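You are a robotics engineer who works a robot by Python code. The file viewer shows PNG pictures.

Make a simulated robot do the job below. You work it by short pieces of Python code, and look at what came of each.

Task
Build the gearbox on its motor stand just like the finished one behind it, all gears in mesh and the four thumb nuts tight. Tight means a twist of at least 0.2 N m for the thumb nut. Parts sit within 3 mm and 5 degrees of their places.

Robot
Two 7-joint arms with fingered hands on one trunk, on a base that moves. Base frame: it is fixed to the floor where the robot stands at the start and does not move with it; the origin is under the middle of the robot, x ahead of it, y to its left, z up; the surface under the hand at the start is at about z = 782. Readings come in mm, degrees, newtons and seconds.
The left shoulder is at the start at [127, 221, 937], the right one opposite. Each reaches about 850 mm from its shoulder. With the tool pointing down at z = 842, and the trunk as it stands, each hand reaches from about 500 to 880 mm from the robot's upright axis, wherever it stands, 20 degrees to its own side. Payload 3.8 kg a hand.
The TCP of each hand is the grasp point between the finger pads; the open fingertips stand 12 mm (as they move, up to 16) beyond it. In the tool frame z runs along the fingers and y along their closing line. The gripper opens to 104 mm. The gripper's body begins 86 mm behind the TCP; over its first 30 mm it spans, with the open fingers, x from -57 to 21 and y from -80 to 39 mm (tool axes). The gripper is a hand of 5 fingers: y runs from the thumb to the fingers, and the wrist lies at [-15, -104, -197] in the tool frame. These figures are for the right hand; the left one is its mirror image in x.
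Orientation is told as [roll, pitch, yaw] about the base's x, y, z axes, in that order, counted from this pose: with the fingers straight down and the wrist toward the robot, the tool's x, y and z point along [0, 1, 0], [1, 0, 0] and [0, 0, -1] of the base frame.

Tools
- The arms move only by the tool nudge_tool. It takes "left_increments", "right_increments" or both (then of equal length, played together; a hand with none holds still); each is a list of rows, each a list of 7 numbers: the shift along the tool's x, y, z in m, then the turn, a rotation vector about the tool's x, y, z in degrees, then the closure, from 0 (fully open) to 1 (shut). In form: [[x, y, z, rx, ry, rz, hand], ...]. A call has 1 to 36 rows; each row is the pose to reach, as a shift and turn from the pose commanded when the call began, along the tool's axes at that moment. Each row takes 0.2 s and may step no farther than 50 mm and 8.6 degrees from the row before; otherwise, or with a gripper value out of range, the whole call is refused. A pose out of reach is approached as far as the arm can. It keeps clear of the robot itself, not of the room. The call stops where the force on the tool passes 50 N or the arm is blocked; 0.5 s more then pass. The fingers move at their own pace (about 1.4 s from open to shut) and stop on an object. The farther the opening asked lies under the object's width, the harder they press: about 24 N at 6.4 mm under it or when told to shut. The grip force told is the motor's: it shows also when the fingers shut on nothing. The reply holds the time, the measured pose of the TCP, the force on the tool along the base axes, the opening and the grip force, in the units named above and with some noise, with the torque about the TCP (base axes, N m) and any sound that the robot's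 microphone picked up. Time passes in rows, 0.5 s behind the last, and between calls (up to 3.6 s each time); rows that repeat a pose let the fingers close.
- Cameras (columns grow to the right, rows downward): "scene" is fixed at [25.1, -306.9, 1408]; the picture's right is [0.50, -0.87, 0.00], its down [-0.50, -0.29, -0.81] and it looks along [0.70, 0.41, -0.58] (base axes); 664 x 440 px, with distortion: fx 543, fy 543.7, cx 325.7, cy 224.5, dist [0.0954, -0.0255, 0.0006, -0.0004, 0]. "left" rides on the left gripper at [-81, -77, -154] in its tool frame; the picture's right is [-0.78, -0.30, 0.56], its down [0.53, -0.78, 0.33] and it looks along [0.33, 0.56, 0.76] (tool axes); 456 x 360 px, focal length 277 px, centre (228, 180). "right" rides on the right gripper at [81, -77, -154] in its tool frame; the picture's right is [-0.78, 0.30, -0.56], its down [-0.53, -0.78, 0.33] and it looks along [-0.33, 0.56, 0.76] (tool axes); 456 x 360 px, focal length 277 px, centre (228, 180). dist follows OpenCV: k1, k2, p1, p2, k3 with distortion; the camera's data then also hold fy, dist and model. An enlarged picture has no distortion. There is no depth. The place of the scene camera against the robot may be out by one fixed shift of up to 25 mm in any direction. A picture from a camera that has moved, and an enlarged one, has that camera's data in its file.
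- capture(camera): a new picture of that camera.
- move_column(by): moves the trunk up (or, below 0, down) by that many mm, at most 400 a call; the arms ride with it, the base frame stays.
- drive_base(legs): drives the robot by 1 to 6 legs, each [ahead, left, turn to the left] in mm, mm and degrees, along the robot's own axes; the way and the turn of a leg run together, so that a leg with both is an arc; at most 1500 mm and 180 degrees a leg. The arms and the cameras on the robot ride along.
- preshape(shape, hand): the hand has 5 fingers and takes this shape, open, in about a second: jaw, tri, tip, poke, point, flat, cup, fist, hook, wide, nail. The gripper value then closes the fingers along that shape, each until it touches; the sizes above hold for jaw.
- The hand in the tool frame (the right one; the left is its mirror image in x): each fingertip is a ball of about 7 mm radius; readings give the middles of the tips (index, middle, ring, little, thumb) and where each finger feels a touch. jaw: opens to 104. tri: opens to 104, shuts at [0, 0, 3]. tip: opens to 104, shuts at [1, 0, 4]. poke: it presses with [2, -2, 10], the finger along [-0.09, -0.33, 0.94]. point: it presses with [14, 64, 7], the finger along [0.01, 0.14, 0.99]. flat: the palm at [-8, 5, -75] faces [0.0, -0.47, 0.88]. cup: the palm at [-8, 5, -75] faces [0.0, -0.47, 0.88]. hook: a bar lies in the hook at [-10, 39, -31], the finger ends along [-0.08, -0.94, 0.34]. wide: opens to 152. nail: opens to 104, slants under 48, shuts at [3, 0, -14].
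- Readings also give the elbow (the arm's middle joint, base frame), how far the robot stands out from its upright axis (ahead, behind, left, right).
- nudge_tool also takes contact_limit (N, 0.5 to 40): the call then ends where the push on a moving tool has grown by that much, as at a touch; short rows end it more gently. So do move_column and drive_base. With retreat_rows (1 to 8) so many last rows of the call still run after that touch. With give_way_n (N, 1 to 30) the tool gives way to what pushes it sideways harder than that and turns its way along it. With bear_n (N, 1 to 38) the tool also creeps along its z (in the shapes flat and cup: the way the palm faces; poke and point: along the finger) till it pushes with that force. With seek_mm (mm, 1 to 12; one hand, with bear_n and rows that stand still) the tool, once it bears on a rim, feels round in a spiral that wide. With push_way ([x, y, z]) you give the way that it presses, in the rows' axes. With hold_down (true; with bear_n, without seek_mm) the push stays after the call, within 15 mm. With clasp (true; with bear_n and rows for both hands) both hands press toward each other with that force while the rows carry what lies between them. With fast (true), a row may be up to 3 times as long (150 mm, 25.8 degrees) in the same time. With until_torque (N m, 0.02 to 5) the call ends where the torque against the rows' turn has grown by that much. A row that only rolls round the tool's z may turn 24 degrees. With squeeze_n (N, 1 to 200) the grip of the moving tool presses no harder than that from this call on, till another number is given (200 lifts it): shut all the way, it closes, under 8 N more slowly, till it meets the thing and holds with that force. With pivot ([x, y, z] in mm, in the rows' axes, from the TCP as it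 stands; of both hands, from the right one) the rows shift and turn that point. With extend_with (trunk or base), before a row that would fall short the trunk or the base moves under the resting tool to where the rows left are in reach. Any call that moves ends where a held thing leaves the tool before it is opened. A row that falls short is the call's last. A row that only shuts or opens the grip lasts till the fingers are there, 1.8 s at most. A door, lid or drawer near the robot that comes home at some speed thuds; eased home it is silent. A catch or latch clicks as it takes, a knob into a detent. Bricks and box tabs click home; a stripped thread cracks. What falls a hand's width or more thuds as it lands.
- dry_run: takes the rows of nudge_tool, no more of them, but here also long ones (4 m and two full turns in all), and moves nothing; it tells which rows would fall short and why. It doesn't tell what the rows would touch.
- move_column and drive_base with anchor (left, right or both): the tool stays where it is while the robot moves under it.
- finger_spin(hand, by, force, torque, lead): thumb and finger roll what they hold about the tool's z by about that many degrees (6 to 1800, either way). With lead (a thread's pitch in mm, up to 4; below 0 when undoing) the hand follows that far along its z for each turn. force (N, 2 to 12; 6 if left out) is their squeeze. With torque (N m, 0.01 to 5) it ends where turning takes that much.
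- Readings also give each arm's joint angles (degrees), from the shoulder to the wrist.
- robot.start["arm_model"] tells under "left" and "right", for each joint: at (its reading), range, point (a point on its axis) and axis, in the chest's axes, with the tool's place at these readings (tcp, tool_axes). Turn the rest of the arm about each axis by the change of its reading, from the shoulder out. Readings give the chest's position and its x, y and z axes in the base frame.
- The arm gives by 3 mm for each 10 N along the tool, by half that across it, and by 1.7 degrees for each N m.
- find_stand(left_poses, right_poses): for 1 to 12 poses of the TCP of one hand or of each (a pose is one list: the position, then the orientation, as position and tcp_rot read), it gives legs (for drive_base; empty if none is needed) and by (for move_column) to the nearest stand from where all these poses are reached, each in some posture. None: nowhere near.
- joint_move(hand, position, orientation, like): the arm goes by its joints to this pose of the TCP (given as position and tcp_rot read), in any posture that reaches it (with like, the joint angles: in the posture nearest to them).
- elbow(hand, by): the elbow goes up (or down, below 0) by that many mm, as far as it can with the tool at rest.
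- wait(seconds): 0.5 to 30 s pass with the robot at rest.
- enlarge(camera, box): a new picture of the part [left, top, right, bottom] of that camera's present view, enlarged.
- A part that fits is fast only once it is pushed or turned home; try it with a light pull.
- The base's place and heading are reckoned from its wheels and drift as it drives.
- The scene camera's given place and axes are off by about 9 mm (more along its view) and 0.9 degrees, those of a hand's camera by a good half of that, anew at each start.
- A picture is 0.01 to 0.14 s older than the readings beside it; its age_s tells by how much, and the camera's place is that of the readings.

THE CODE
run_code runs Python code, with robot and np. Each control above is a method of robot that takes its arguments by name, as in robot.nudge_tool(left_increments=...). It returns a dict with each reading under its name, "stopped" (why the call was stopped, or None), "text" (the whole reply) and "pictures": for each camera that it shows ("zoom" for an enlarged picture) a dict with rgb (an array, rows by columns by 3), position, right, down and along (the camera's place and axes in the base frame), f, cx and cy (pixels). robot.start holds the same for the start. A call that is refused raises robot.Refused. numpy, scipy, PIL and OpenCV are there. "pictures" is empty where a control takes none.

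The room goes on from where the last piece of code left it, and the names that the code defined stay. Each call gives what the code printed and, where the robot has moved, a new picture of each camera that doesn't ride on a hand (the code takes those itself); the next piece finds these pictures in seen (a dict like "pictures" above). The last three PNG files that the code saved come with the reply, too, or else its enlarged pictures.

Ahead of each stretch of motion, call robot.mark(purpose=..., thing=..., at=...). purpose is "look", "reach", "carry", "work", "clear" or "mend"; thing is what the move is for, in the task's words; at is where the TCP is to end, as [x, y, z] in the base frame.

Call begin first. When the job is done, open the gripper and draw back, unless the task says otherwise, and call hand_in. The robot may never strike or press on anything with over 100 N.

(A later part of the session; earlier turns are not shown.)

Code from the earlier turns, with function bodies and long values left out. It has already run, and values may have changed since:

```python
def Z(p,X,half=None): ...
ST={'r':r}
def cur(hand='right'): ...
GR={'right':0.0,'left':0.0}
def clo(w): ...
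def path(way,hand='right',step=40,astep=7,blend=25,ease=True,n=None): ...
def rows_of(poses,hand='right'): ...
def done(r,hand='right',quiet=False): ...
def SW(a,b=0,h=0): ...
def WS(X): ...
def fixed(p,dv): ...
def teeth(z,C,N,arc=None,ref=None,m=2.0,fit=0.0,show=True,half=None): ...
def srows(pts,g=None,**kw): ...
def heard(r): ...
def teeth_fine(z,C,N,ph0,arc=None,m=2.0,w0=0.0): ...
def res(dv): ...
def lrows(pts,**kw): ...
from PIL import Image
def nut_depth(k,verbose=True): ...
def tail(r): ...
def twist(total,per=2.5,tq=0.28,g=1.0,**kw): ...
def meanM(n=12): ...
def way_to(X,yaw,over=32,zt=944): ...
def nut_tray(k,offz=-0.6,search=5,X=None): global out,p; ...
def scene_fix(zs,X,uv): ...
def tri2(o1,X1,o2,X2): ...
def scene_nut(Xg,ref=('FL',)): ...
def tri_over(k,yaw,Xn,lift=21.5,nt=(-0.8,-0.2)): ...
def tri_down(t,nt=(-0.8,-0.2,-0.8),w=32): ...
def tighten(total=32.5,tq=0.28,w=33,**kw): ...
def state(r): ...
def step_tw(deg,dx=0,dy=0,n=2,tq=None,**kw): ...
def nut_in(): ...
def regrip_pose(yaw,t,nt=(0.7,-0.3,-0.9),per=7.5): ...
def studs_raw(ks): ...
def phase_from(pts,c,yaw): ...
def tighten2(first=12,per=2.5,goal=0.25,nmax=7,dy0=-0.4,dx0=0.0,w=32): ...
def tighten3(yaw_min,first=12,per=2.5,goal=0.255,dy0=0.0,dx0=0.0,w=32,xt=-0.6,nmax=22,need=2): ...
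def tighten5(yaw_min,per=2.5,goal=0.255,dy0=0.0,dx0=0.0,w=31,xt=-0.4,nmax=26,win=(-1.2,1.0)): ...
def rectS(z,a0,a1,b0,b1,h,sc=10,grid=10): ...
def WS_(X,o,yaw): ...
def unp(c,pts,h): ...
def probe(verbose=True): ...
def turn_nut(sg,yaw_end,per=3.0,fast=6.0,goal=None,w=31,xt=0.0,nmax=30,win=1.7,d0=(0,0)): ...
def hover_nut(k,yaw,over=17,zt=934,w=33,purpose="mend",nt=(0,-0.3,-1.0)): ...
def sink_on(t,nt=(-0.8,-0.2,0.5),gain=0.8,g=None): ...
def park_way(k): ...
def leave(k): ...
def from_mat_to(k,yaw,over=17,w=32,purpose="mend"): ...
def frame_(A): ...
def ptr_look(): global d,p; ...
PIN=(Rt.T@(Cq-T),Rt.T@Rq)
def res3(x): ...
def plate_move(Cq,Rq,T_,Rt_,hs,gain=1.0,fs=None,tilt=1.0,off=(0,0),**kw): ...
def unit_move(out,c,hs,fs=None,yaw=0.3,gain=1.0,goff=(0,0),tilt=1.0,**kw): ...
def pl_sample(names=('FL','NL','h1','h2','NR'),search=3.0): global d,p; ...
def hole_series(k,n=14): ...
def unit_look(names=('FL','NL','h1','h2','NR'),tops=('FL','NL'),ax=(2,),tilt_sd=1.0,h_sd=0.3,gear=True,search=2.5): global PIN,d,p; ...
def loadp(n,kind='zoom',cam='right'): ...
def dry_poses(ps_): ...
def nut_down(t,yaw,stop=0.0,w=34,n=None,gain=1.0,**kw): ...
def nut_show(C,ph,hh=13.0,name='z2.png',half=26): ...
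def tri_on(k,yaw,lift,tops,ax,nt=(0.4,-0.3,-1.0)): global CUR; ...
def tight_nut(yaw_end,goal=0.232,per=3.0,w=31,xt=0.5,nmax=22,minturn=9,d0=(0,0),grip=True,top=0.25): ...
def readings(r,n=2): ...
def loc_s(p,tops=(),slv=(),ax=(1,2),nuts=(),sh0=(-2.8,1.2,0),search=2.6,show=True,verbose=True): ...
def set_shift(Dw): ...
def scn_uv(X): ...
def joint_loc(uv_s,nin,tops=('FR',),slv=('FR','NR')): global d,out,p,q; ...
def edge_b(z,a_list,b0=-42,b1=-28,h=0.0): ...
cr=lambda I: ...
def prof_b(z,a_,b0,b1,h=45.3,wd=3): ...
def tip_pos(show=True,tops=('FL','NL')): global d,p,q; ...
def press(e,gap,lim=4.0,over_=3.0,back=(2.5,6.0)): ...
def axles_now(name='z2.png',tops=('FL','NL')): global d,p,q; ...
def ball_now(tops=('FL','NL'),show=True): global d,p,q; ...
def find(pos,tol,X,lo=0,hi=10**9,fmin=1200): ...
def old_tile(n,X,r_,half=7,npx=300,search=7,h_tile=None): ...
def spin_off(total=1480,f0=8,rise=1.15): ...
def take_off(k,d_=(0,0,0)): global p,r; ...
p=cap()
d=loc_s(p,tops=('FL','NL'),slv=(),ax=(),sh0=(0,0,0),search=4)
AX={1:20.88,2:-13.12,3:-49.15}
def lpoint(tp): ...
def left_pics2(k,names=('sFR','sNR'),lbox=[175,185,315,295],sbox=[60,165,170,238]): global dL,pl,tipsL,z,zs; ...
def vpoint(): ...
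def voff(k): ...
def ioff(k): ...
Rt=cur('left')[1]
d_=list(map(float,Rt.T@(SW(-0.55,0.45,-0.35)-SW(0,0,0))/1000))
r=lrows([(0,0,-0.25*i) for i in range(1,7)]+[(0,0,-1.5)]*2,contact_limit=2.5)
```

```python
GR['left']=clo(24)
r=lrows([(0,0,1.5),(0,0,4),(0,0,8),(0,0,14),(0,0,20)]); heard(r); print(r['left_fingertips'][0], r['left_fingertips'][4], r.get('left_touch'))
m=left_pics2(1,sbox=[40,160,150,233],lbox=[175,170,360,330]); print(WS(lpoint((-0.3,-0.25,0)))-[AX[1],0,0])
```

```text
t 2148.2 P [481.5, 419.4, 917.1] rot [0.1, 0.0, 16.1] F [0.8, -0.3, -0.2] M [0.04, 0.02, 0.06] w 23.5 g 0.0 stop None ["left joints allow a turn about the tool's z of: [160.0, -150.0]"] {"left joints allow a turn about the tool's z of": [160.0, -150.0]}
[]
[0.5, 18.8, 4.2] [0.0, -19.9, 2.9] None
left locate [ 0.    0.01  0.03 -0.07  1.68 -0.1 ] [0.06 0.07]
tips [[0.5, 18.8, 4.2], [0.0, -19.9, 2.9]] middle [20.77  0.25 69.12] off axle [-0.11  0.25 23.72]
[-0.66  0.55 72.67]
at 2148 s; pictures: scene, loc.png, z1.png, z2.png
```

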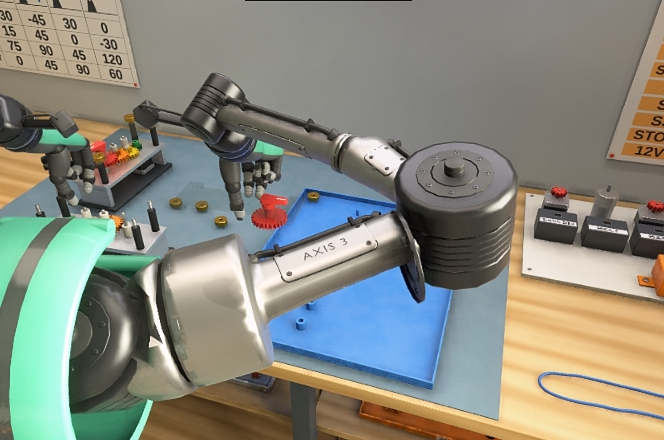

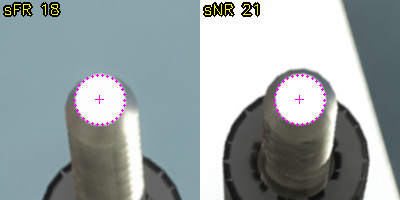

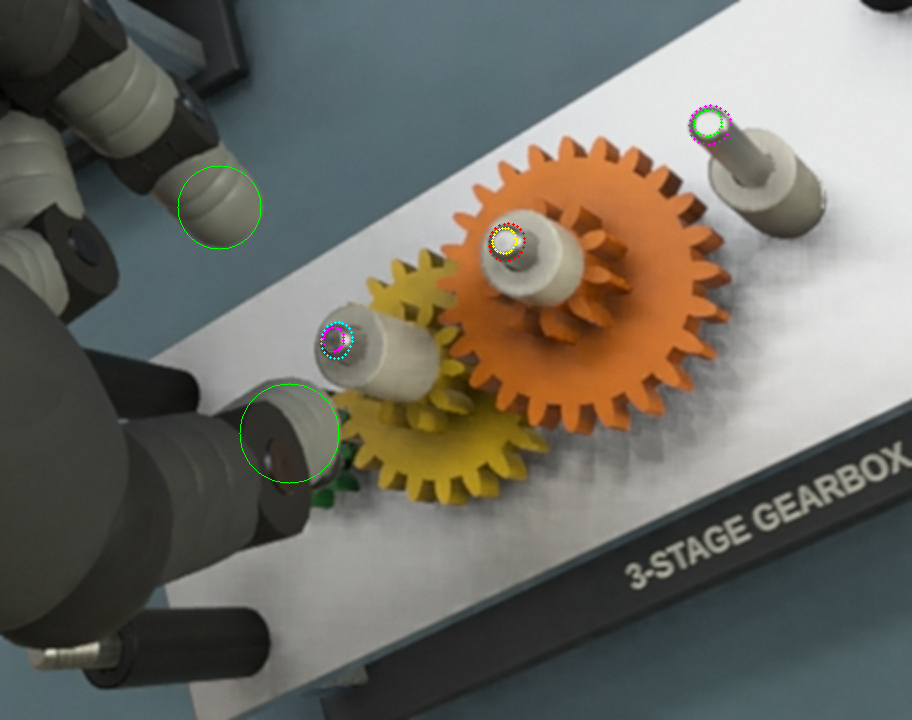

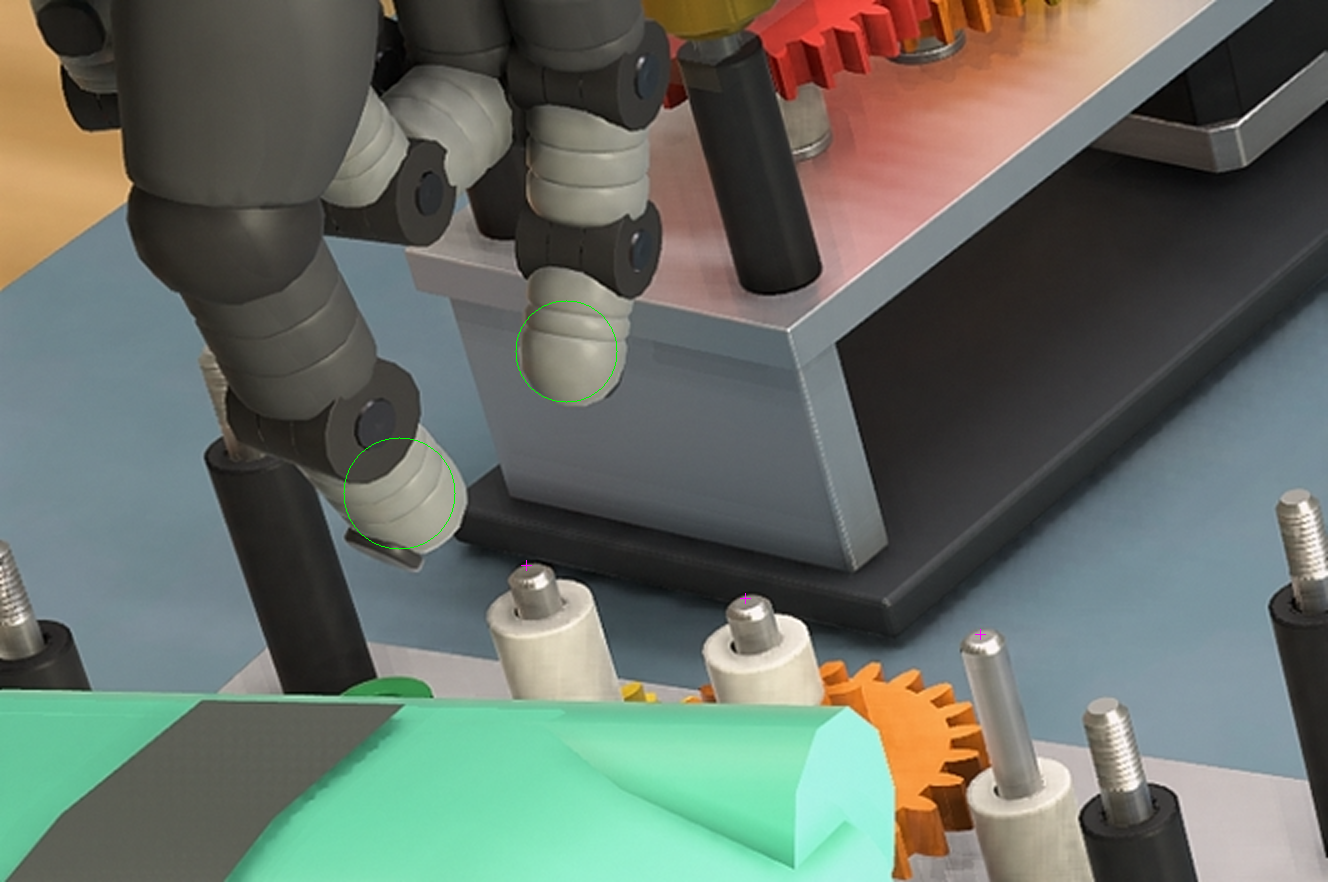

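```python
import functools
try:
    if not hasattr(robot,'_wrapped'):
        for nm in ('capture','enlarge'):
            def mk(f0,nm):
                def w(*a,**k):
                    r_=f0(*a,**k)
                    hs=[l for l in r_.get('text','').split('\n') if 'heard' in l]
                    if hs: print('!!!',nm,hs)
                    return r_
                return w
            setattr(robot,nm,mk(getattr(robot,nm),nm))
        robot._wrapped=True
except Exception as e: print('wrap',e)
PL=cur('left')[0]; PRr=cur()[0]
pL=path([(PL+[-8,5,50],None,None),((400,520,1010),20,clo(50)),((224,654,1041),26.6,clo(60))],'left',step=42)
pR=path([((530,265,945),16.3),((492.2,386.1,940.0),16.3)],'right',step=30)
lead=max(4,len(pL)-len(pR)+2); Pr,Rr=cur(); pR=[(Pr,Rr,1.0)]*lead+pR; pL=pL+[pL[-1]]*(len(pR)-len(pL))
print(len(pL),len(pR),[int(np.linalg.norm(a[0]-b[0])) for a,b in zip(pL,pR)])
rl,rr_=rows_of(pL,'left'),rows_of(pR,'right')
print(robot.dry_run(left_increments=rl,right_increments=rr_)['text'])
```

```text
15 15 [291, 301, 334, 371, 397, 410, 418, 428, 439, 451, 452, 439, 415, 399, 392]
every row is in reach
left fingertips at the last pose, as now bent (base frame): [[241.0, 663.0, 1037.0], [217.0, 660.0, 1088.0], [207.0, 674.0, 1097.0], [200.0, 683.0, 1103.0], [206.0, 646.0, 1038.0]]
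right fingertips at the last pose, as now bent (base frame): [[516.0, 402.0, 935.0], [522.0, 385.0, 935.0], [496.0, 361.0, 1005.0], [497.0, 350.0, 1009.0], [463.0, 377.0, 936.0]]
at 2148 s; pictures: scene
```

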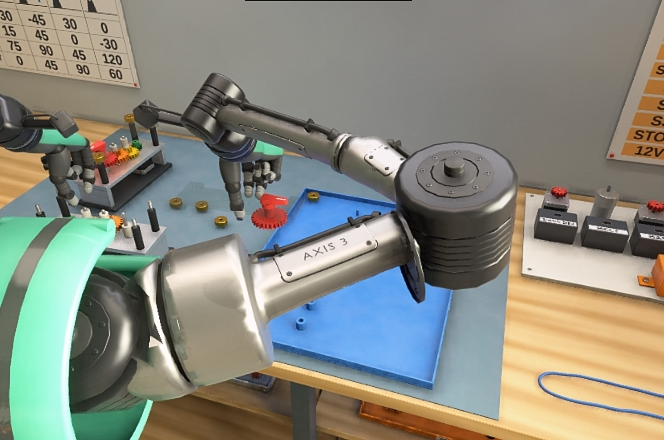

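```python
robot.mark(purpose='mend',thing='top plate with the red gear',at=[492.2,386.1,940.0])
r=robot.nudge_tool(left_increments=rl,right_increments=rr_,squeeze_n=8); GR['left']=clo(60); done(r); heard(r); state(r)
out,ph,c=unit_look(); print('gear',WS(c),'phase',ph)
```

```text
t 2151.8 P [493.5, 385.8, 939.5] rot [0.0, 0.0, 16.3] F [0.1, -0.2, -1.1] M [0.04, -0.02, -0.01] w 42.7 g 7.9 stop None ["left joints allow a turn about the tool's z of: [110.0, -50.0]", "right joints allow a turn about the tool's z of: [110.0, -180.0]"] {'right_touch': [[9.1, 23.1, 4.4], [-8.7, 22.3, 3.4], None, None, [-0.6, -26.4, 2.3]], "right joints allow a turn about the tool's z of": [110.0, -180.0]}
[]
   yaw 16.3 Mz -0.01 F_tool [-0.22  0.04  1.1 ] g 7.9 tips [[8.9, 27.8, 4.3], [-8.8, 28.4, 3.7], [0.1, -30.7, 3.1]] touch [[9.1, 23.1, 4.4], [-8.7, 22.3, 3.4], None, None, [-0.6, -26.4, 2.3]]
locate [-0.    0.05 -0.03  1.05 -0.69  0.37] {'topFL': 0.04, 'topNL': 0.03, 'ax2': 0.23}
plate moved [-0.01 -0.3   0.47  0.29 -0.   -0.35] {'FL': 0.05, 'NL': 0.02, 'h1': 0.03, 'h2': 0.1, 'NR': 0.04} yaw 15.87 slope along a 0.47 b -0.11
TCP [-14.99   1.41  94.73] in tool [14.32 -1.5  -0.07] turn [-0.09  0.48  0.85]
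{'FL': [-0.8, 0.27, 90.45], 'NL': [-0.49, 0.27, 90.55], 'FR': [-0.79, -0.72, 89.07], 'NR': [-0.49, -0.72, 89.17], 'h1': [-0.64, -0.1, 89.98], 'h2': [-0.64, -0.3, 89.7], 'big': [-0.64, -0.51, 89.41]}
26 n 106 centre [-49.9   -0.25  76.31] phase 1.43 half widths {np.float64(-1.0): np.float64(1.5), np.float64(-0.5): np.float64(1.4), np.float64(0.0): np.float64(1.28), np.float64(0.5): np.float64(1.1), np.float64(1.0): np.float64(0.91)} mad 0.040
gear in plate [-49.36   0.28 -18.1 ]
gear [-49.9   -0.25  76.31] phase 1.4291130660533629
at 2152 s; pictures: scene, loc.png, pl.png, z2.png
```

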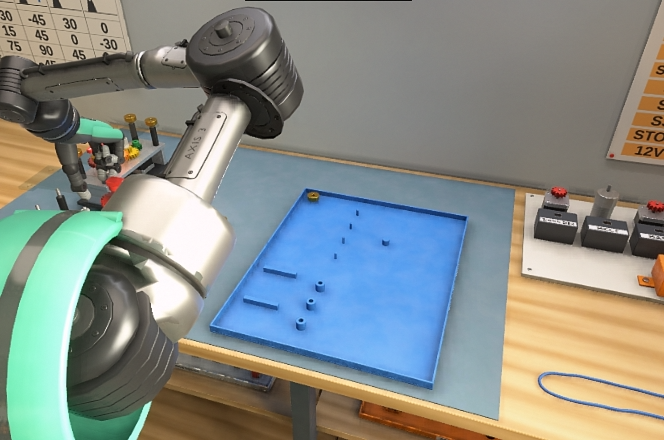

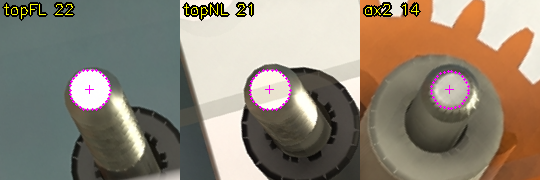

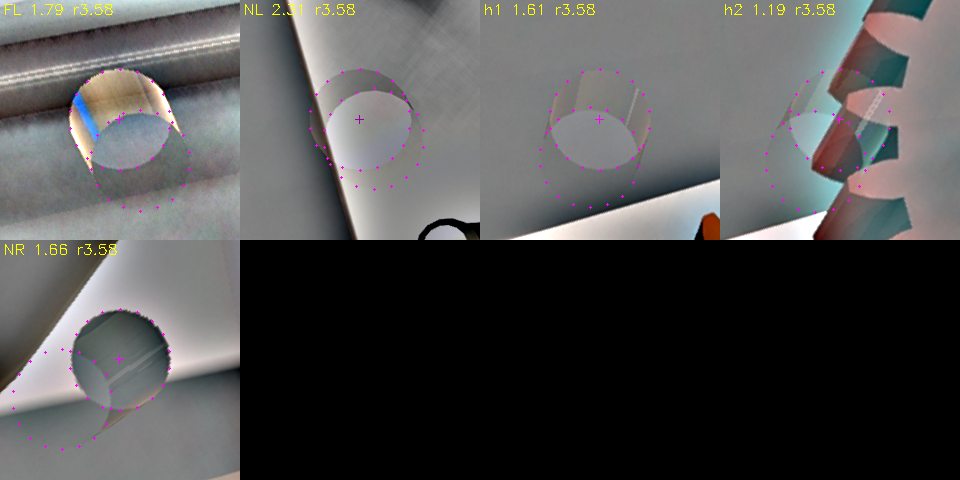

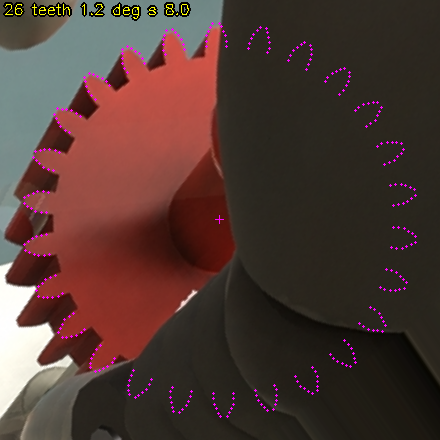

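```python
C_=SW(-13.12,0,29.3); zz=fixed(Z(p,C_,half=22),d)
ph_,c_,t_=teeth(zz,C_,10,fit=0.6); Image.fromarray(t_).save('z1.png'); print(ph_,WS(c_))
```

```text
31.5 [-12.82  -0.33  29.3 ]
at 2152 s; pictures: z1.png
```

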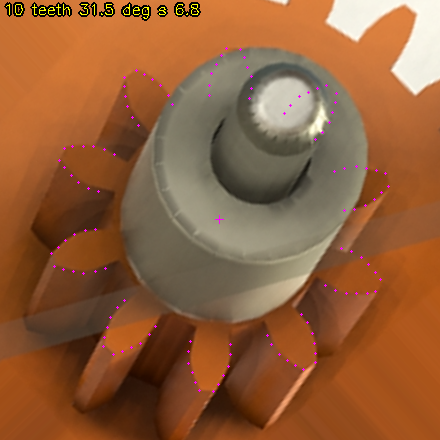

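```python
r=unit_move(out,c,[86,79,73,69.5,68],fs=[0.3,0.7,1],yaw=0.2,contact_limit=2.5); heard(r)
out,ph,c=unit_look(); print('gear',WS(c),'phase',ph)
```

```text
fix [0.78 0.25 0.  ] [-0.42 -0.23  0.53]
t 2153.4 P [491.6, 386.9, 915.6] rot [-0.5, -0.1, 16.7] F [0.6, -0.5, -1.6] M [0.03, 0.0, 0.0] w 42.7 g 8.2 stop None ["right joints allow a turn about the tool's z of: [120.0, -180.0]"] {'right_touch': [[9.3, 22.9, 3.7], [-9.0, 23.0, 4.1], None, None, [0.4, -27.3, 2.7]], "right joints allow a turn about the tool's z of": [120.0, -180.0]}
[]
locate [-0.1   0.07  0.02  0.86 -0.19 -0.1 ] {'topFL': 0.05, 'topNL': 0.06, 'ax2': 0.29}
plate moved [ 0.04 -0.29  0.44  0.33 -0.16 -0.34] {'FL': 0.05, 'NL': 0.01, 'h1': 0.02, 'h2': 0.09, 'NR': 0.05} yaw 16.45 slope along a -0.02 b 0.19
TCP [-13.91   0.86  72.08] in tool [14.31 -1.44 -0.04] turn [-0.24  0.47  0.84]
{'FL': [0.48, -1.21, 67.05], 'NL': [0.26, -1.21, 66.89], 'FR': [0.48, -0.47, 67.12], 'NR': [0.26, -0.47, 66.95], 'h1': [0.37, -0.93, 66.99], 'h2': [0.37, -0.78, 67.01], 'big': [0.37, -0.63, 67.02]}
26 n 104 centre [-48.89  -0.68  53.92] phase 1.62 half widths {np.float64(-1.0): np.float64(1.49), np.float64(-0.5): np.float64(1.4), np.float64(0.0): np.float64(1.32), np.float64(0.5): np.float64(1.13), np.float64(1.0): np.float64(0.92)} mad 0.043
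gear in plate [-49.26  -0.1  -18.1 ]
gear [-48.89  -0.68  53.92] phase 1.621797810108276
at 2153 s; pictures: scene, loc.png, pl.png, z2.png
```

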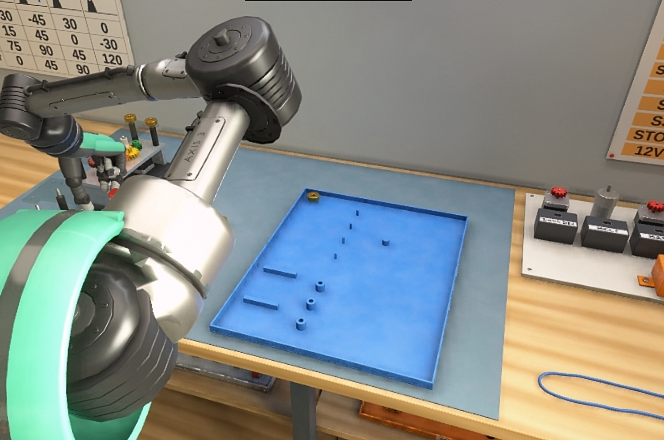

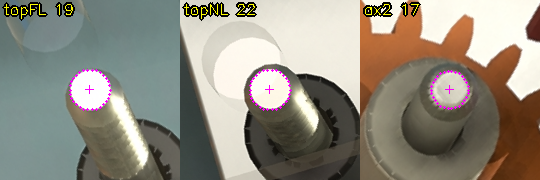

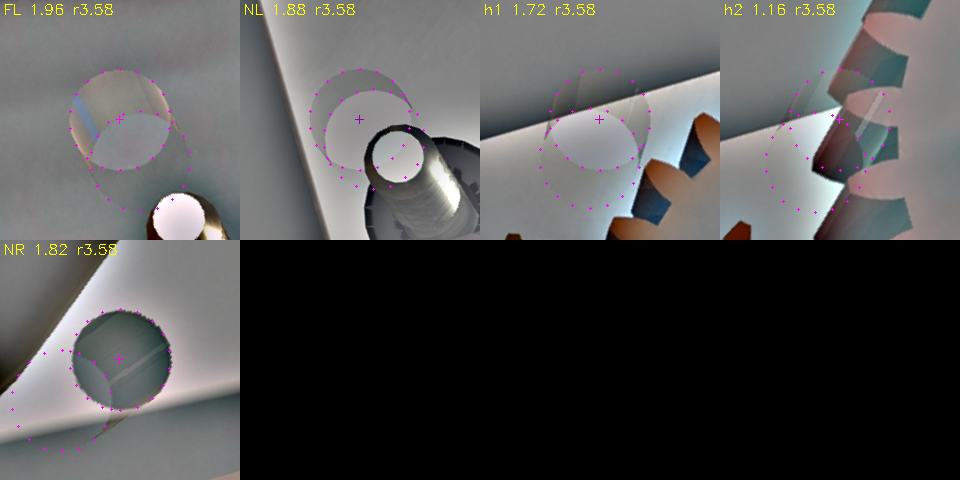

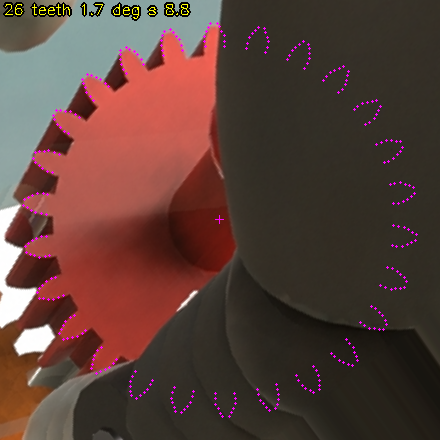

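```python
r=unit_move(out,c,[66.9,66.5],fs=[0.7,1],yaw=0.1,tilt=0.5,contact_limit=2); heard(r)
out,ph,c=unit_look(); print('gear',WS(c),'phase',ph)
```

```text
fix [-0.23  0.68  0.  ] [-0.02  0.09 -0.15]
t 2153.9 P [493.5, 386.8, 917.5] rot [-0.4, -0.1, 16.7] F [1.1, -0.5, -1.0] M [0.01, 0.03, -0.03] w 42.7 g 7.9 stop None ["right joints allow a turn about the tool's z of: [120.0, -180.0]"] {'right_touch': [[8.9, 23.0, 4.5], [-9.1, 23.5, 4.0], None, None, [-0.8, -27.6, 2.6]], "right joints allow a turn about the tool's z of": [120.0, -180.0]}
[]
locate [-0.06  0.07  0.06  0.93 -1.74 -0.33] {'topFL': 0.04, 'topNL': 0.06, 'ax2': 0.26}
plate moved [ 0.06 -0.29  0.41  0.32  0.05 -0.32] {'FL': 0.06, 'NL': 0.01, 'h1': 0.05, 'h2': 0.12, 'NR': 0.06} yaw 16.46 slope along a -0.03 b -0.07
TCP [-14.73   2.38  72.61] in tool [14.3  -1.43 -0.01] turn [-0.04  0.52  0.82]
{'FL': [-0.35, 0.29, 67.41], 'NL': [-0.58, 0.29, 67.47], 'FR': [-0.34, 1.05, 67.49], 'NR': [-0.58, 1.05, 67.56], 'h1': [-0.46, 0.58, 67.47], 'h2': [-0.46, 0.73, 67.49], 'big': [-0.46, 0.89, 67.51]}
26 n 107 centre [-49.76   0.82  54.41] phase 1.54 half widths {np.float64(-1.0): np.float64(1.47), np.float64(-0.5): np.float64(1.37), np.float64(0.0): np.float64(1.25), np.float64(0.5): np.float64(1.07), np.float64(1.0): np.float64(0.86)} mad 0.031
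gear in plate [-49.29  -0.06 -18.1 ]
gear [-49.76   0.82  54.41] phase 1.536097593328374
at 2154 s; pictures: scene, loc.png, pl.png, z2.png
```

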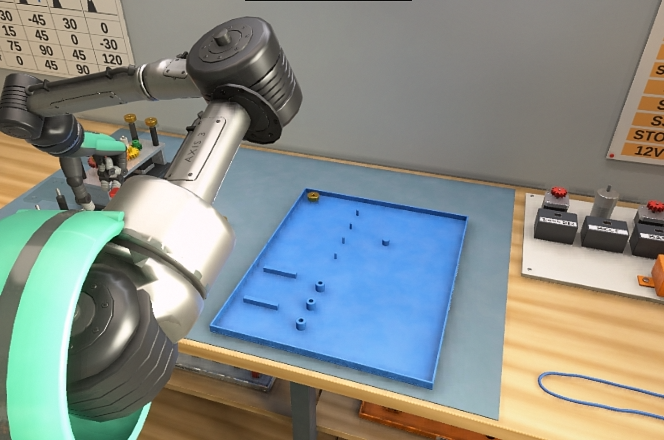

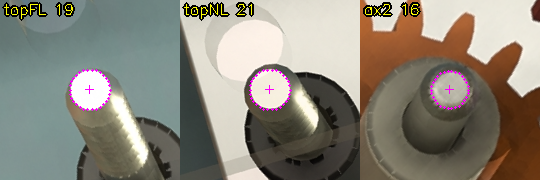

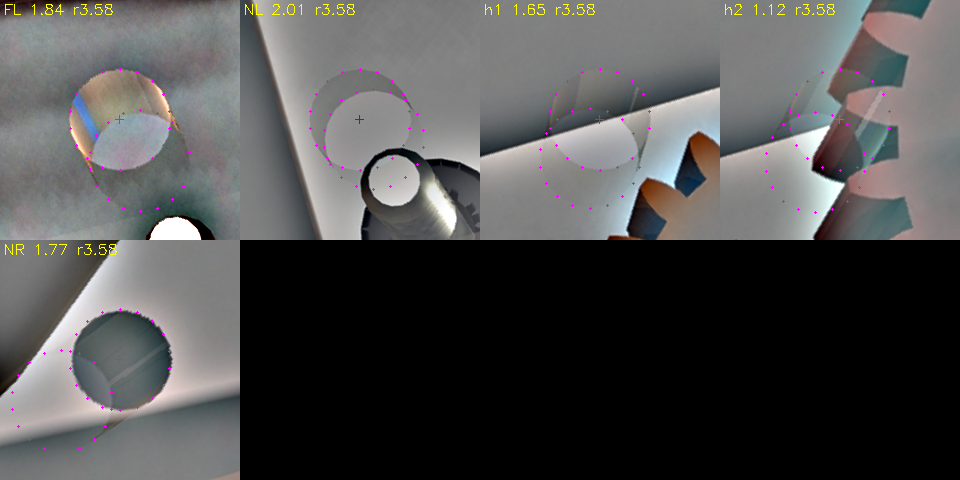

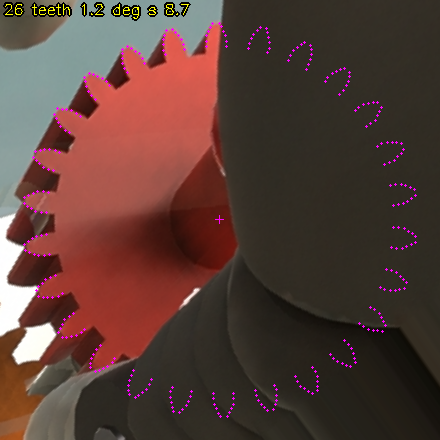

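```python
r=srows([(0,0,-0.5),(0,0,-1.0)],contact_limit=1.5); heard(r)
out,ph,c=unit_look(); print('gear',WS(c),'phase',ph)
```

```text
t 2154.8 P [491.6, 388.1, 915.7] rot [-0.5, -0.1, 16.7] F [0.2, -0.7, -1.3] M [-0.01, -0.01, 0.01] w 42.7 g 8.3 stop None ["right joints allow a turn about the tool's z of: [120.0, -180.0]"] {'right_touch': [[9.2, 22.5, 3.1], [-9.5, 23.4, 4.0], None, None, [0.6, -26.6, 2.5]], "right joints allow a turn about the tool's z of": [120.0, -180.0]}
[]
locate [-0.05  0.07 -0.01  0.87 -0.53  0.43] {'topFL': 0.05, 'topNL': 0.05, 'ax2': 0.27}
plate moved [ 0.07 -0.31  0.4   0.32 -0.02 -0.32] {'FL': 0.07, 'NL': 0.02, 'h1': 0.06, 'h2': 0.09, 'NR': 0.05} yaw 16.45 slope along a 0.01 b 0.02
TCP [-13.98   1.82  70.95] in tool [14.28 -1.42  0.  ] turn [-0.11  0.5   0.82]
{'FL': [0.38, -0.23, 65.85], 'NL': [0.16, -0.23, 65.83], 'FR': [0.38, 0.5, 65.83], 'NR': [0.16, 0.5, 65.81], 'h1': [0.27, 0.04, 65.83], 'h2': [0.27, 0.19, 65.83], 'big': [0.27, 0.34, 65.82]}
26 n 105 centre [-49.01   0.31  52.72] phase 1.64 half widths {np.float64(-1.0): np.float64(1.5), np.float64(-0.5): np.float64(1.41), np.float64(0.0): np.float64(1.3), np.float64(0.5): np.float64(1.13), np.float64(1.0): np.float64(0.92)} mad 0.039
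gear in plate [-49.28  -0.04 -18.1 ]
gear [-49.01   0.31  52.72] phase 1.643519722114213
at 2155 s; pictures: scene, loc.png, pl.png, z2.png
```

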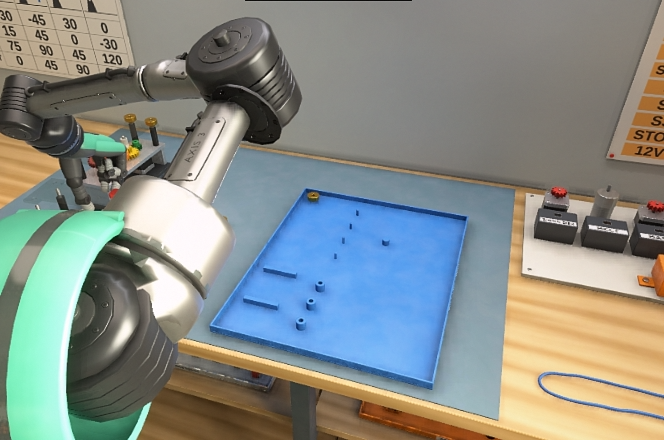

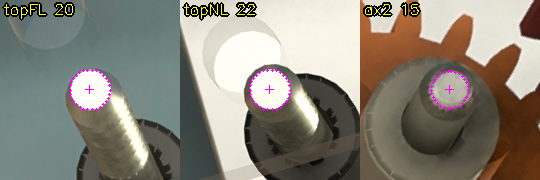

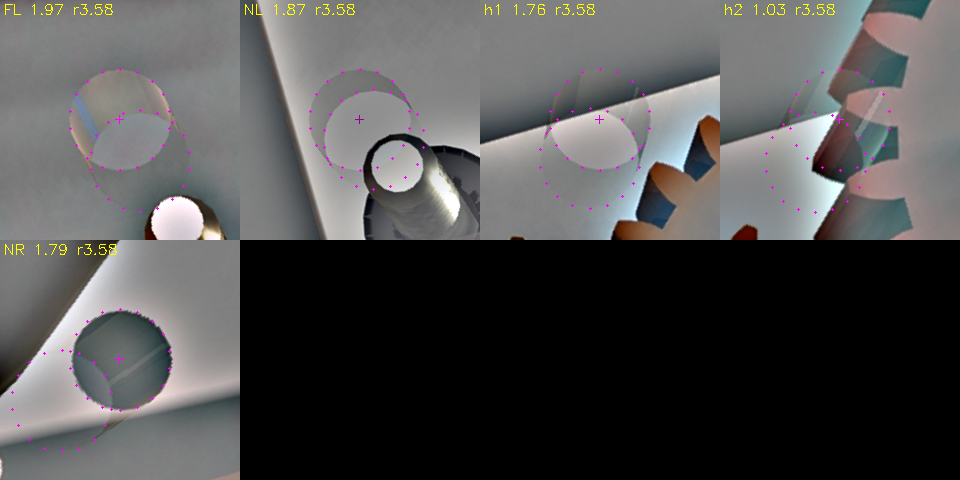

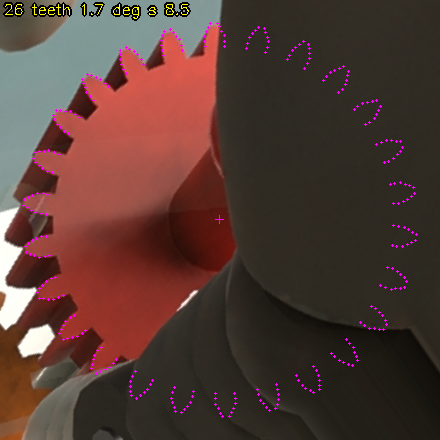

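```python
r=srows([(-0.03*i,-0.02*i,-1.0*i) for i in range(1,7)],contact_limit=2.0); heard(r)
out,ph,c=unit_look(); print('gear',WS(c),'phase',ph)
```

```text
t 2156.5 P [492.0, 388.1, 910.8] rot [-0.4, -0.1, 16.7] F [-0.7, 0.0, -1.0] M [-0.01, 0.01, 0.03] w 42.7 g 7.7 stop None ["right joints allow a turn about the tool's z of: [120.0, -180.0]"] {'right_touch': [[8.7, 22.8, 3.6], [-8.7, 22.8, 3.5], None, None, [-0.4, -26.5, 2.4]], "right joints allow a turn about the tool's z of": [120.0, -180.0]}
[]
locate [-0.08  0.05  0.04  0.42 -0.96  0.1 ] {'topFL': 0.05, 'topNL': 0.06, 'ax2': 0.27}
plate moved [-0.29 -0.93  0.32  0.45 -0.2   0.71] {'FL': 0.06, 'NL': 0.01, 'h1': 0.07, 'h2': 0.02, 'NR': 0.03} yaw 17.50 slope along a 0.03 b 0.23
TCP [-13.84   2.36  65.77] in tool [13.8  -1.96  0.09] turn [-0.33  0.57 -0.21]
{'FL': [0.49, -1.78, 60.7], 'NL': [-0.69, -1.77, 60.48], 'FR': [0.54, 2.08, 60.61], 'NR': [-0.64, 2.1, 60.4], 'h1': [-0.08, -0.32, 60.56], 'h2': [-0.07, 0.46, 60.54], 'big': [-0.06, 1.28, 60.52]}
26 n 105 centre [-49.22   0.64  47.42] phase 2.89 half widths {np.float64(-1.0): np.float64(1.5), np.float64(-0.5): np.float64(1.41), np.float64(0.0): np.float64(1.32), np.float64(0.5): np.float64(1.13), np.float64(1.0): np.float64(0.94)} mad 0.030
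gear in plate [-49.15  -0.69 -18.1 ]
gear [-49.22   0.64  47.42] phase 2.8921309461229443
at 2157 s; pictures: scene, loc.png, pl.png, z2.png
```

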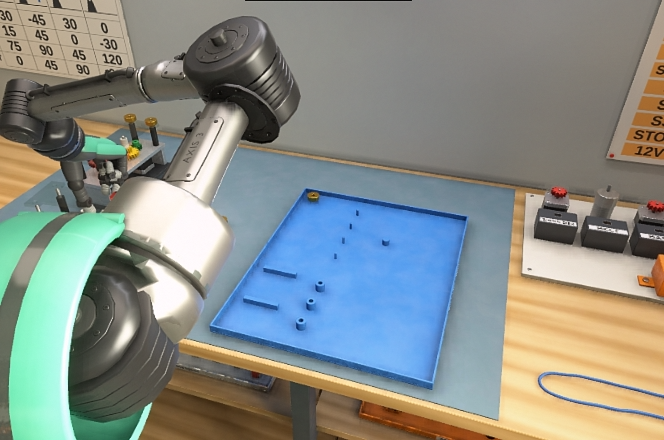

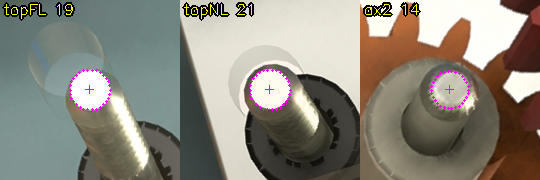

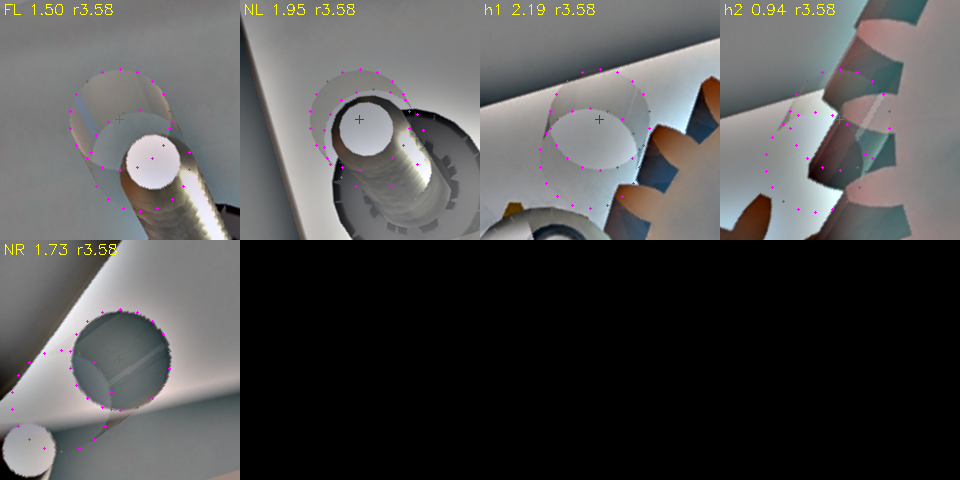

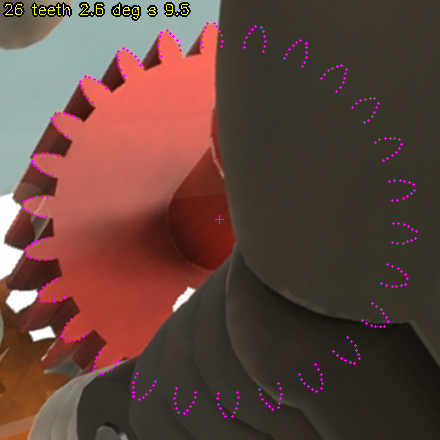

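```python
state(ST['r'])
r=unit_move(out,c,[60.25,60.0,59.7,59.4],fs=[0.3,0.6,0.9,1],yaw=0.0,gain=0.85,goff=(0,-0.5),tilt=0.0,contact_limit=2); heard(r); state(r)
out,ph,c=unit_look(); print('gear',WS(c),'phase',ph)
```

```text
yaw 16.7 Mz 0.03 F_tool [ 0.21 -0.67  1.  ] g 7.7 tips [[8.9, 27.8, 4.3], [-9.5, 26.6, 4.1], [-0.5, -32.1, 3.1]] touch [[8.7, 22.8, 3.6], [-8.7, 22.8, 3.5], None, None, [-0.4, -26.5, 2.4]]
fix [ 0.08 -0.97  0.  ] [-0.    0.   -1.11]
t 2157.6 P [493.3, 385.8, 909.4] rot [-0.4, -0.1, 15.7] F [-0.1, 0.1, -1.4] M [0.0, 0.01, 0.0] w 41.8 g 8.6 stop None ["right joints allow a turn about the tool's z of: [120.0, -180.0]"] {'right_touch': [[8.6, 23.2, 3.3], [-8.9, 23.8, 3.8], None, None, [0.1, -27.3, 3.3]], "right joints allow a turn about the tool's z of": [120.0, -180.0]}
[]
   yaw 15.7 Mz 0.00 F_tool [ 0.13 -0.07  1.4 ] g 8.6 tips [[8.9, 27.8, 4.3], [-8.5, 27.7, 4.3], [0.6, -31.7, 3.1]] touch [[8.6, 23.2, 3.3], [-8.9, 23.8, 3.8], None, None, [0.1, -27.3, 3.3]]
locate [-0.05  0.07  0.01  1.22 -1.06 -0.92] {'topFL': 0.04, 'topNL': 0.05, 'ax2': 0.35}
plate moved [-0.29 -0.51  0.32  0.32 -0.94  0.53] {'FL': 0.04, 'NL': 0.02, 'h1': 0.0, 'h2': 0.03, 'NR': 0.02} yaw 16.21 slope along a -0.33 b 0.93
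TCP [-14.85   1.99  64.31] in tool [14.19 -1.82  0.09] turn [-1.    0.25 -0.02]
{'FL': [-0.69, 0.25, 59.01], 'NL': [-0.7, 0.26, 58.17], 'FR': [-0.69, 0.25, 59.99], 'NR': [-0.69, 0.26, 59.15], 'h1': [-0.69, 0.25, 58.96], 'h2': [-0.69, 0.25, 59.16], 'big': [-0.69, 0.25, 59.37]}
26 n 108 centre [-49.16  -0.21  46.27] phase 1.49 half widths {np.float64(-1.0): np.float64(1.53), np.float64(-0.5): np.float64(1.43), np.float64(0.0): np.float64(1.34), np.float64(0.5): np.float64(1.19), np.float64(1.0): np.float64(0.98)} mad 0.037
gear in plate [-48.39  -0.67 -18.08]
gear [-49.16  -0.21  46.27] phase 1.4863799056427969
at 2158 s; pictures: scene, loc.png, pl.png, z2.png
```

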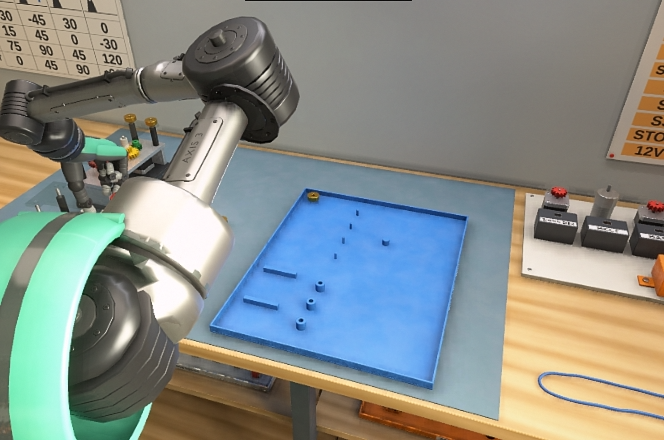

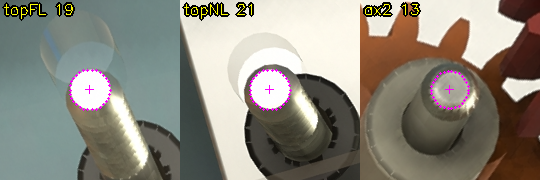

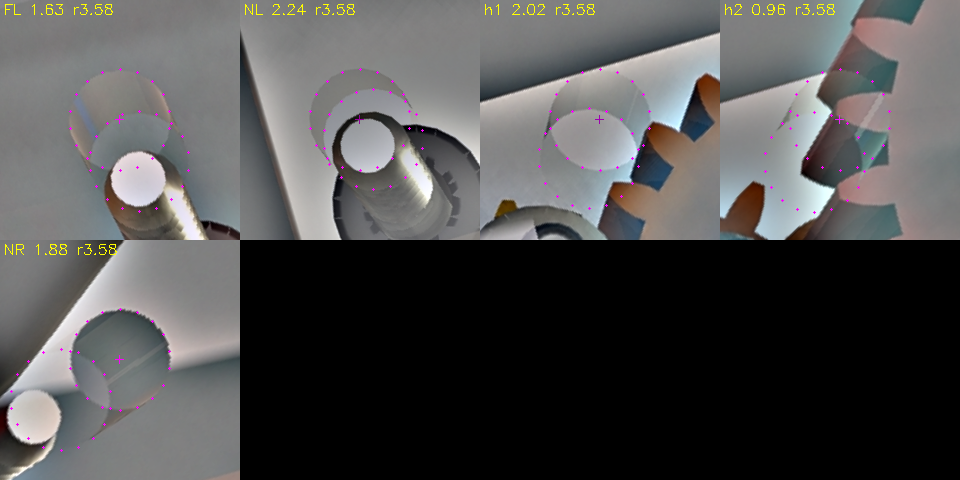

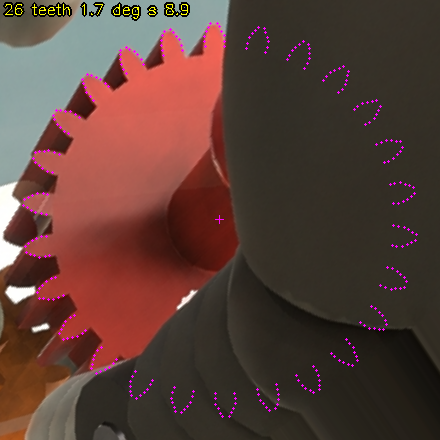

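```python
r=srows([(0.03*i,0.02*i,-0.8*i) for i in range(1,6)],contact_limit=2.0); heard(r); state(r)
PIN0=PIN
out,ph,c=unit_look(); print('gear',WS(c),'phase',ph)
```

```text
t 2159.1 P [492.6, 386.1, 904.3] rot [-0.4, -0.1, 15.7] F [-0.7, -0.1, -0.3] M [0.0, 0.02, -0.03] w 41.8 g 7.7 stop None ["right joints allow a turn about the tool's z of: [120.0, -180.0]"] {'right_touch': [[8.9, 23.2, 3.8], [-8.7, 22.2, 4.4], None, None, [-0.7, -26.6, 3.3]], "right joints allow a turn about the tool's z of": [120.0, -180.0]}
[]
   yaw 15.7 Mz -0.03 F_tool [ 0.1 -0.7  0.3] g 7.7 tips [[8.9, 27.8, 4.3], [-8.4, 26.5, 3.8], [-0.1, -32.5, 3.0]] touch [[8.9, 23.2, 3.8], [-8.7, 22.2, 4.4], None, None, [-0.7, -26.6, 3.3]]
locate [-0.02 -0.    0.13  0.96 -0.53 -0.97] {'topFL': 0.04, 'topNL': 0.02, 'ax2': 3.26}
plate moved [-0.05  0.2  -0.22  0.11  0.3  -0.58] {'FL': 0.03, 'NL': 0.01, 'h1': 0.05, 'h2': 0.02, 'NR': 0.02} yaw 15.55 slope along a -0.06 b 0.61
TCP [-14.68   1.97  59.43] in tool [14.39 -1.82  0.3 ] turn [-0.74  0.44  0.56]
{'FL': [-0.59, 1.19, 54.19], 'NL': [-0.01, 1.19, 53.64], 'FR': [-0.58, -0.73, 54.37], 'NR': [0.0, -0.73, 53.81], 'h1': [-0.3, 0.47, 53.98], 'h2': [-0.29, 0.08, 54.01], 'big': [-0.29, -0.33, 54.05]}
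26 n 105 centre [-48.99  -0.24  40.95] phase 0.60 half widths {np.float64(-1.0): np.float64(1.54), np.float64(-0.5): np.float64(1.45), np.float64(0.0): np.float64(1.36), np.float64(0.5): np.float64(1.2), np.float64(1.0): np.float64(1.02)} mad 0.029
gear in plate [-48.69  -0.05 -18.1 ]
gear [-48.99  -0.24  40.95] phase 0.604619492069751
at 2159 s; pictures: scene, loc.png, pl.png, z2.png
```

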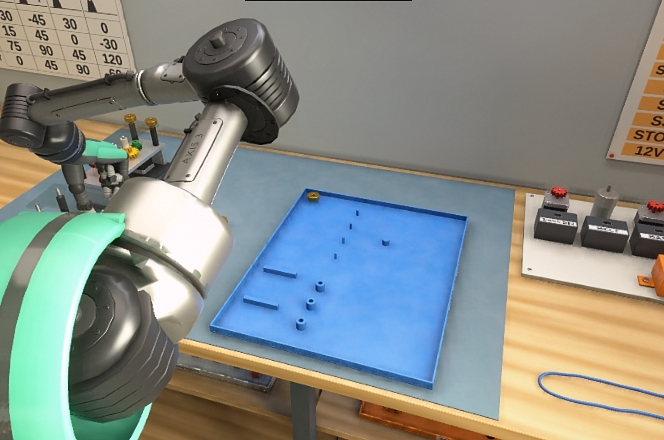

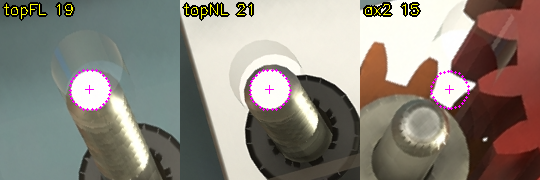

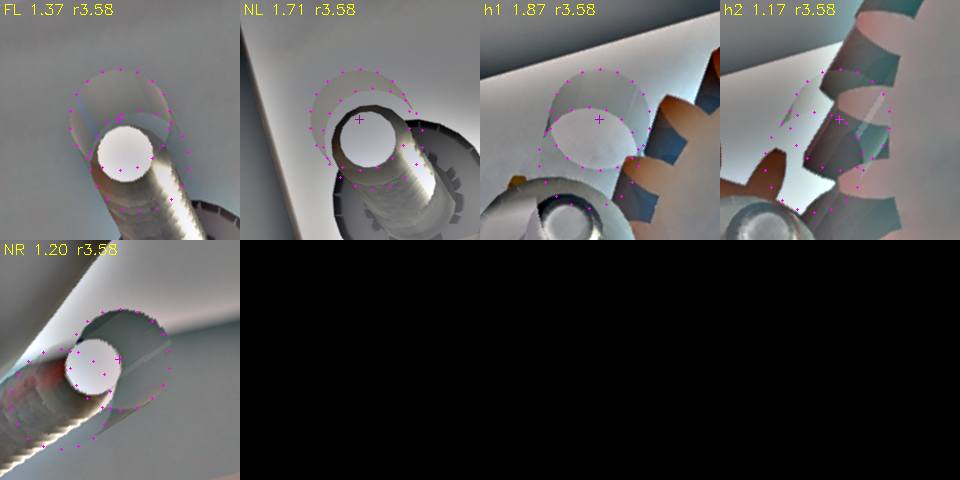

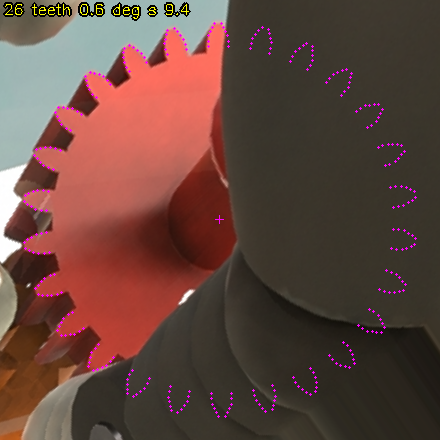

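```python
out,ph,c=unit_look(tops=('FL','NL','NR'),ax=()); print('gear',WS(c),'phase',ph)
C_=SW(-13.12,0,29.3); zz=fixed(Z(p,C_,half=26),d)
ph_,c_,t_=teeth(zz,C_,10,fit=0.4,arc=(-100,100),half=20); Image.fromarray(t_).save('z1.png'); print(ph_,WS(c_)); teeth_fine(zz,c_,10,ph_,arc=(-100,100))
```

```text
locate [-0.02  0.05  0.01  0.93 -0.71 -1.16] {'topFL': 0.02, 'topNL': 0.02, 'topNR': 0.01}
plate moved [-0.04  0.19 -0.24  0.11  0.23 -0.58] {'FL': 0.02, 'NL': 0.02, 'h1': 0.05, 'h2': 0.03, 'NR': 0.02} yaw 15.63 slope along a -0.18 b 0.65
TCP [-14.69   2.06  59.74] in tool [14.38 -1.81  0.32] turn [-0.8   0.42  0.56]
{'FL': [-0.59, 1.16, 54.3], 'NL': [-0.07, 1.17, 53.7], 'FR': [-0.58, -0.54, 54.84], 'NR': [-0.06, -0.54, 54.25], 'h1': [-0.33, 0.52, 54.21], 'h2': [-0.33, 0.18, 54.31], 'big': [-0.33, -0.18, 54.43]}
26 n 106 centre [-49.02  -0.14  41.33] phase 0.67 half widths {np.float64(-1.0): np.float64(1.53), np.float64(-0.5): np.float64(1.43), np.float64(0.0): np.float64(1.34), np.float64(0.5): np.float64(1.16), np.float64(1.0): np.float64(0.98)} mad 0.038
gear in plate [-48.66  -0.11 -18.1 ]
gear [-49.02  -0.14  41.33] phase 0.6725561185335911
30.75 [-12.82  -0.33  29.3 ]
10 n 45 centre [-12.72  -0.26  29.3 ] phase 31.31 half widths {np.float64(-1.0): np.float64(1.3), np.float64(-0.5): np.float64(1.35), np.float64(0.0): np.float64(1.29), np.float64(0.5): np.float64(1.14), np.float64(1.0): np.float64(0.94)} mad 0.017
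at 2159 s; pictures: pl.png, z2.png, z1.png
```

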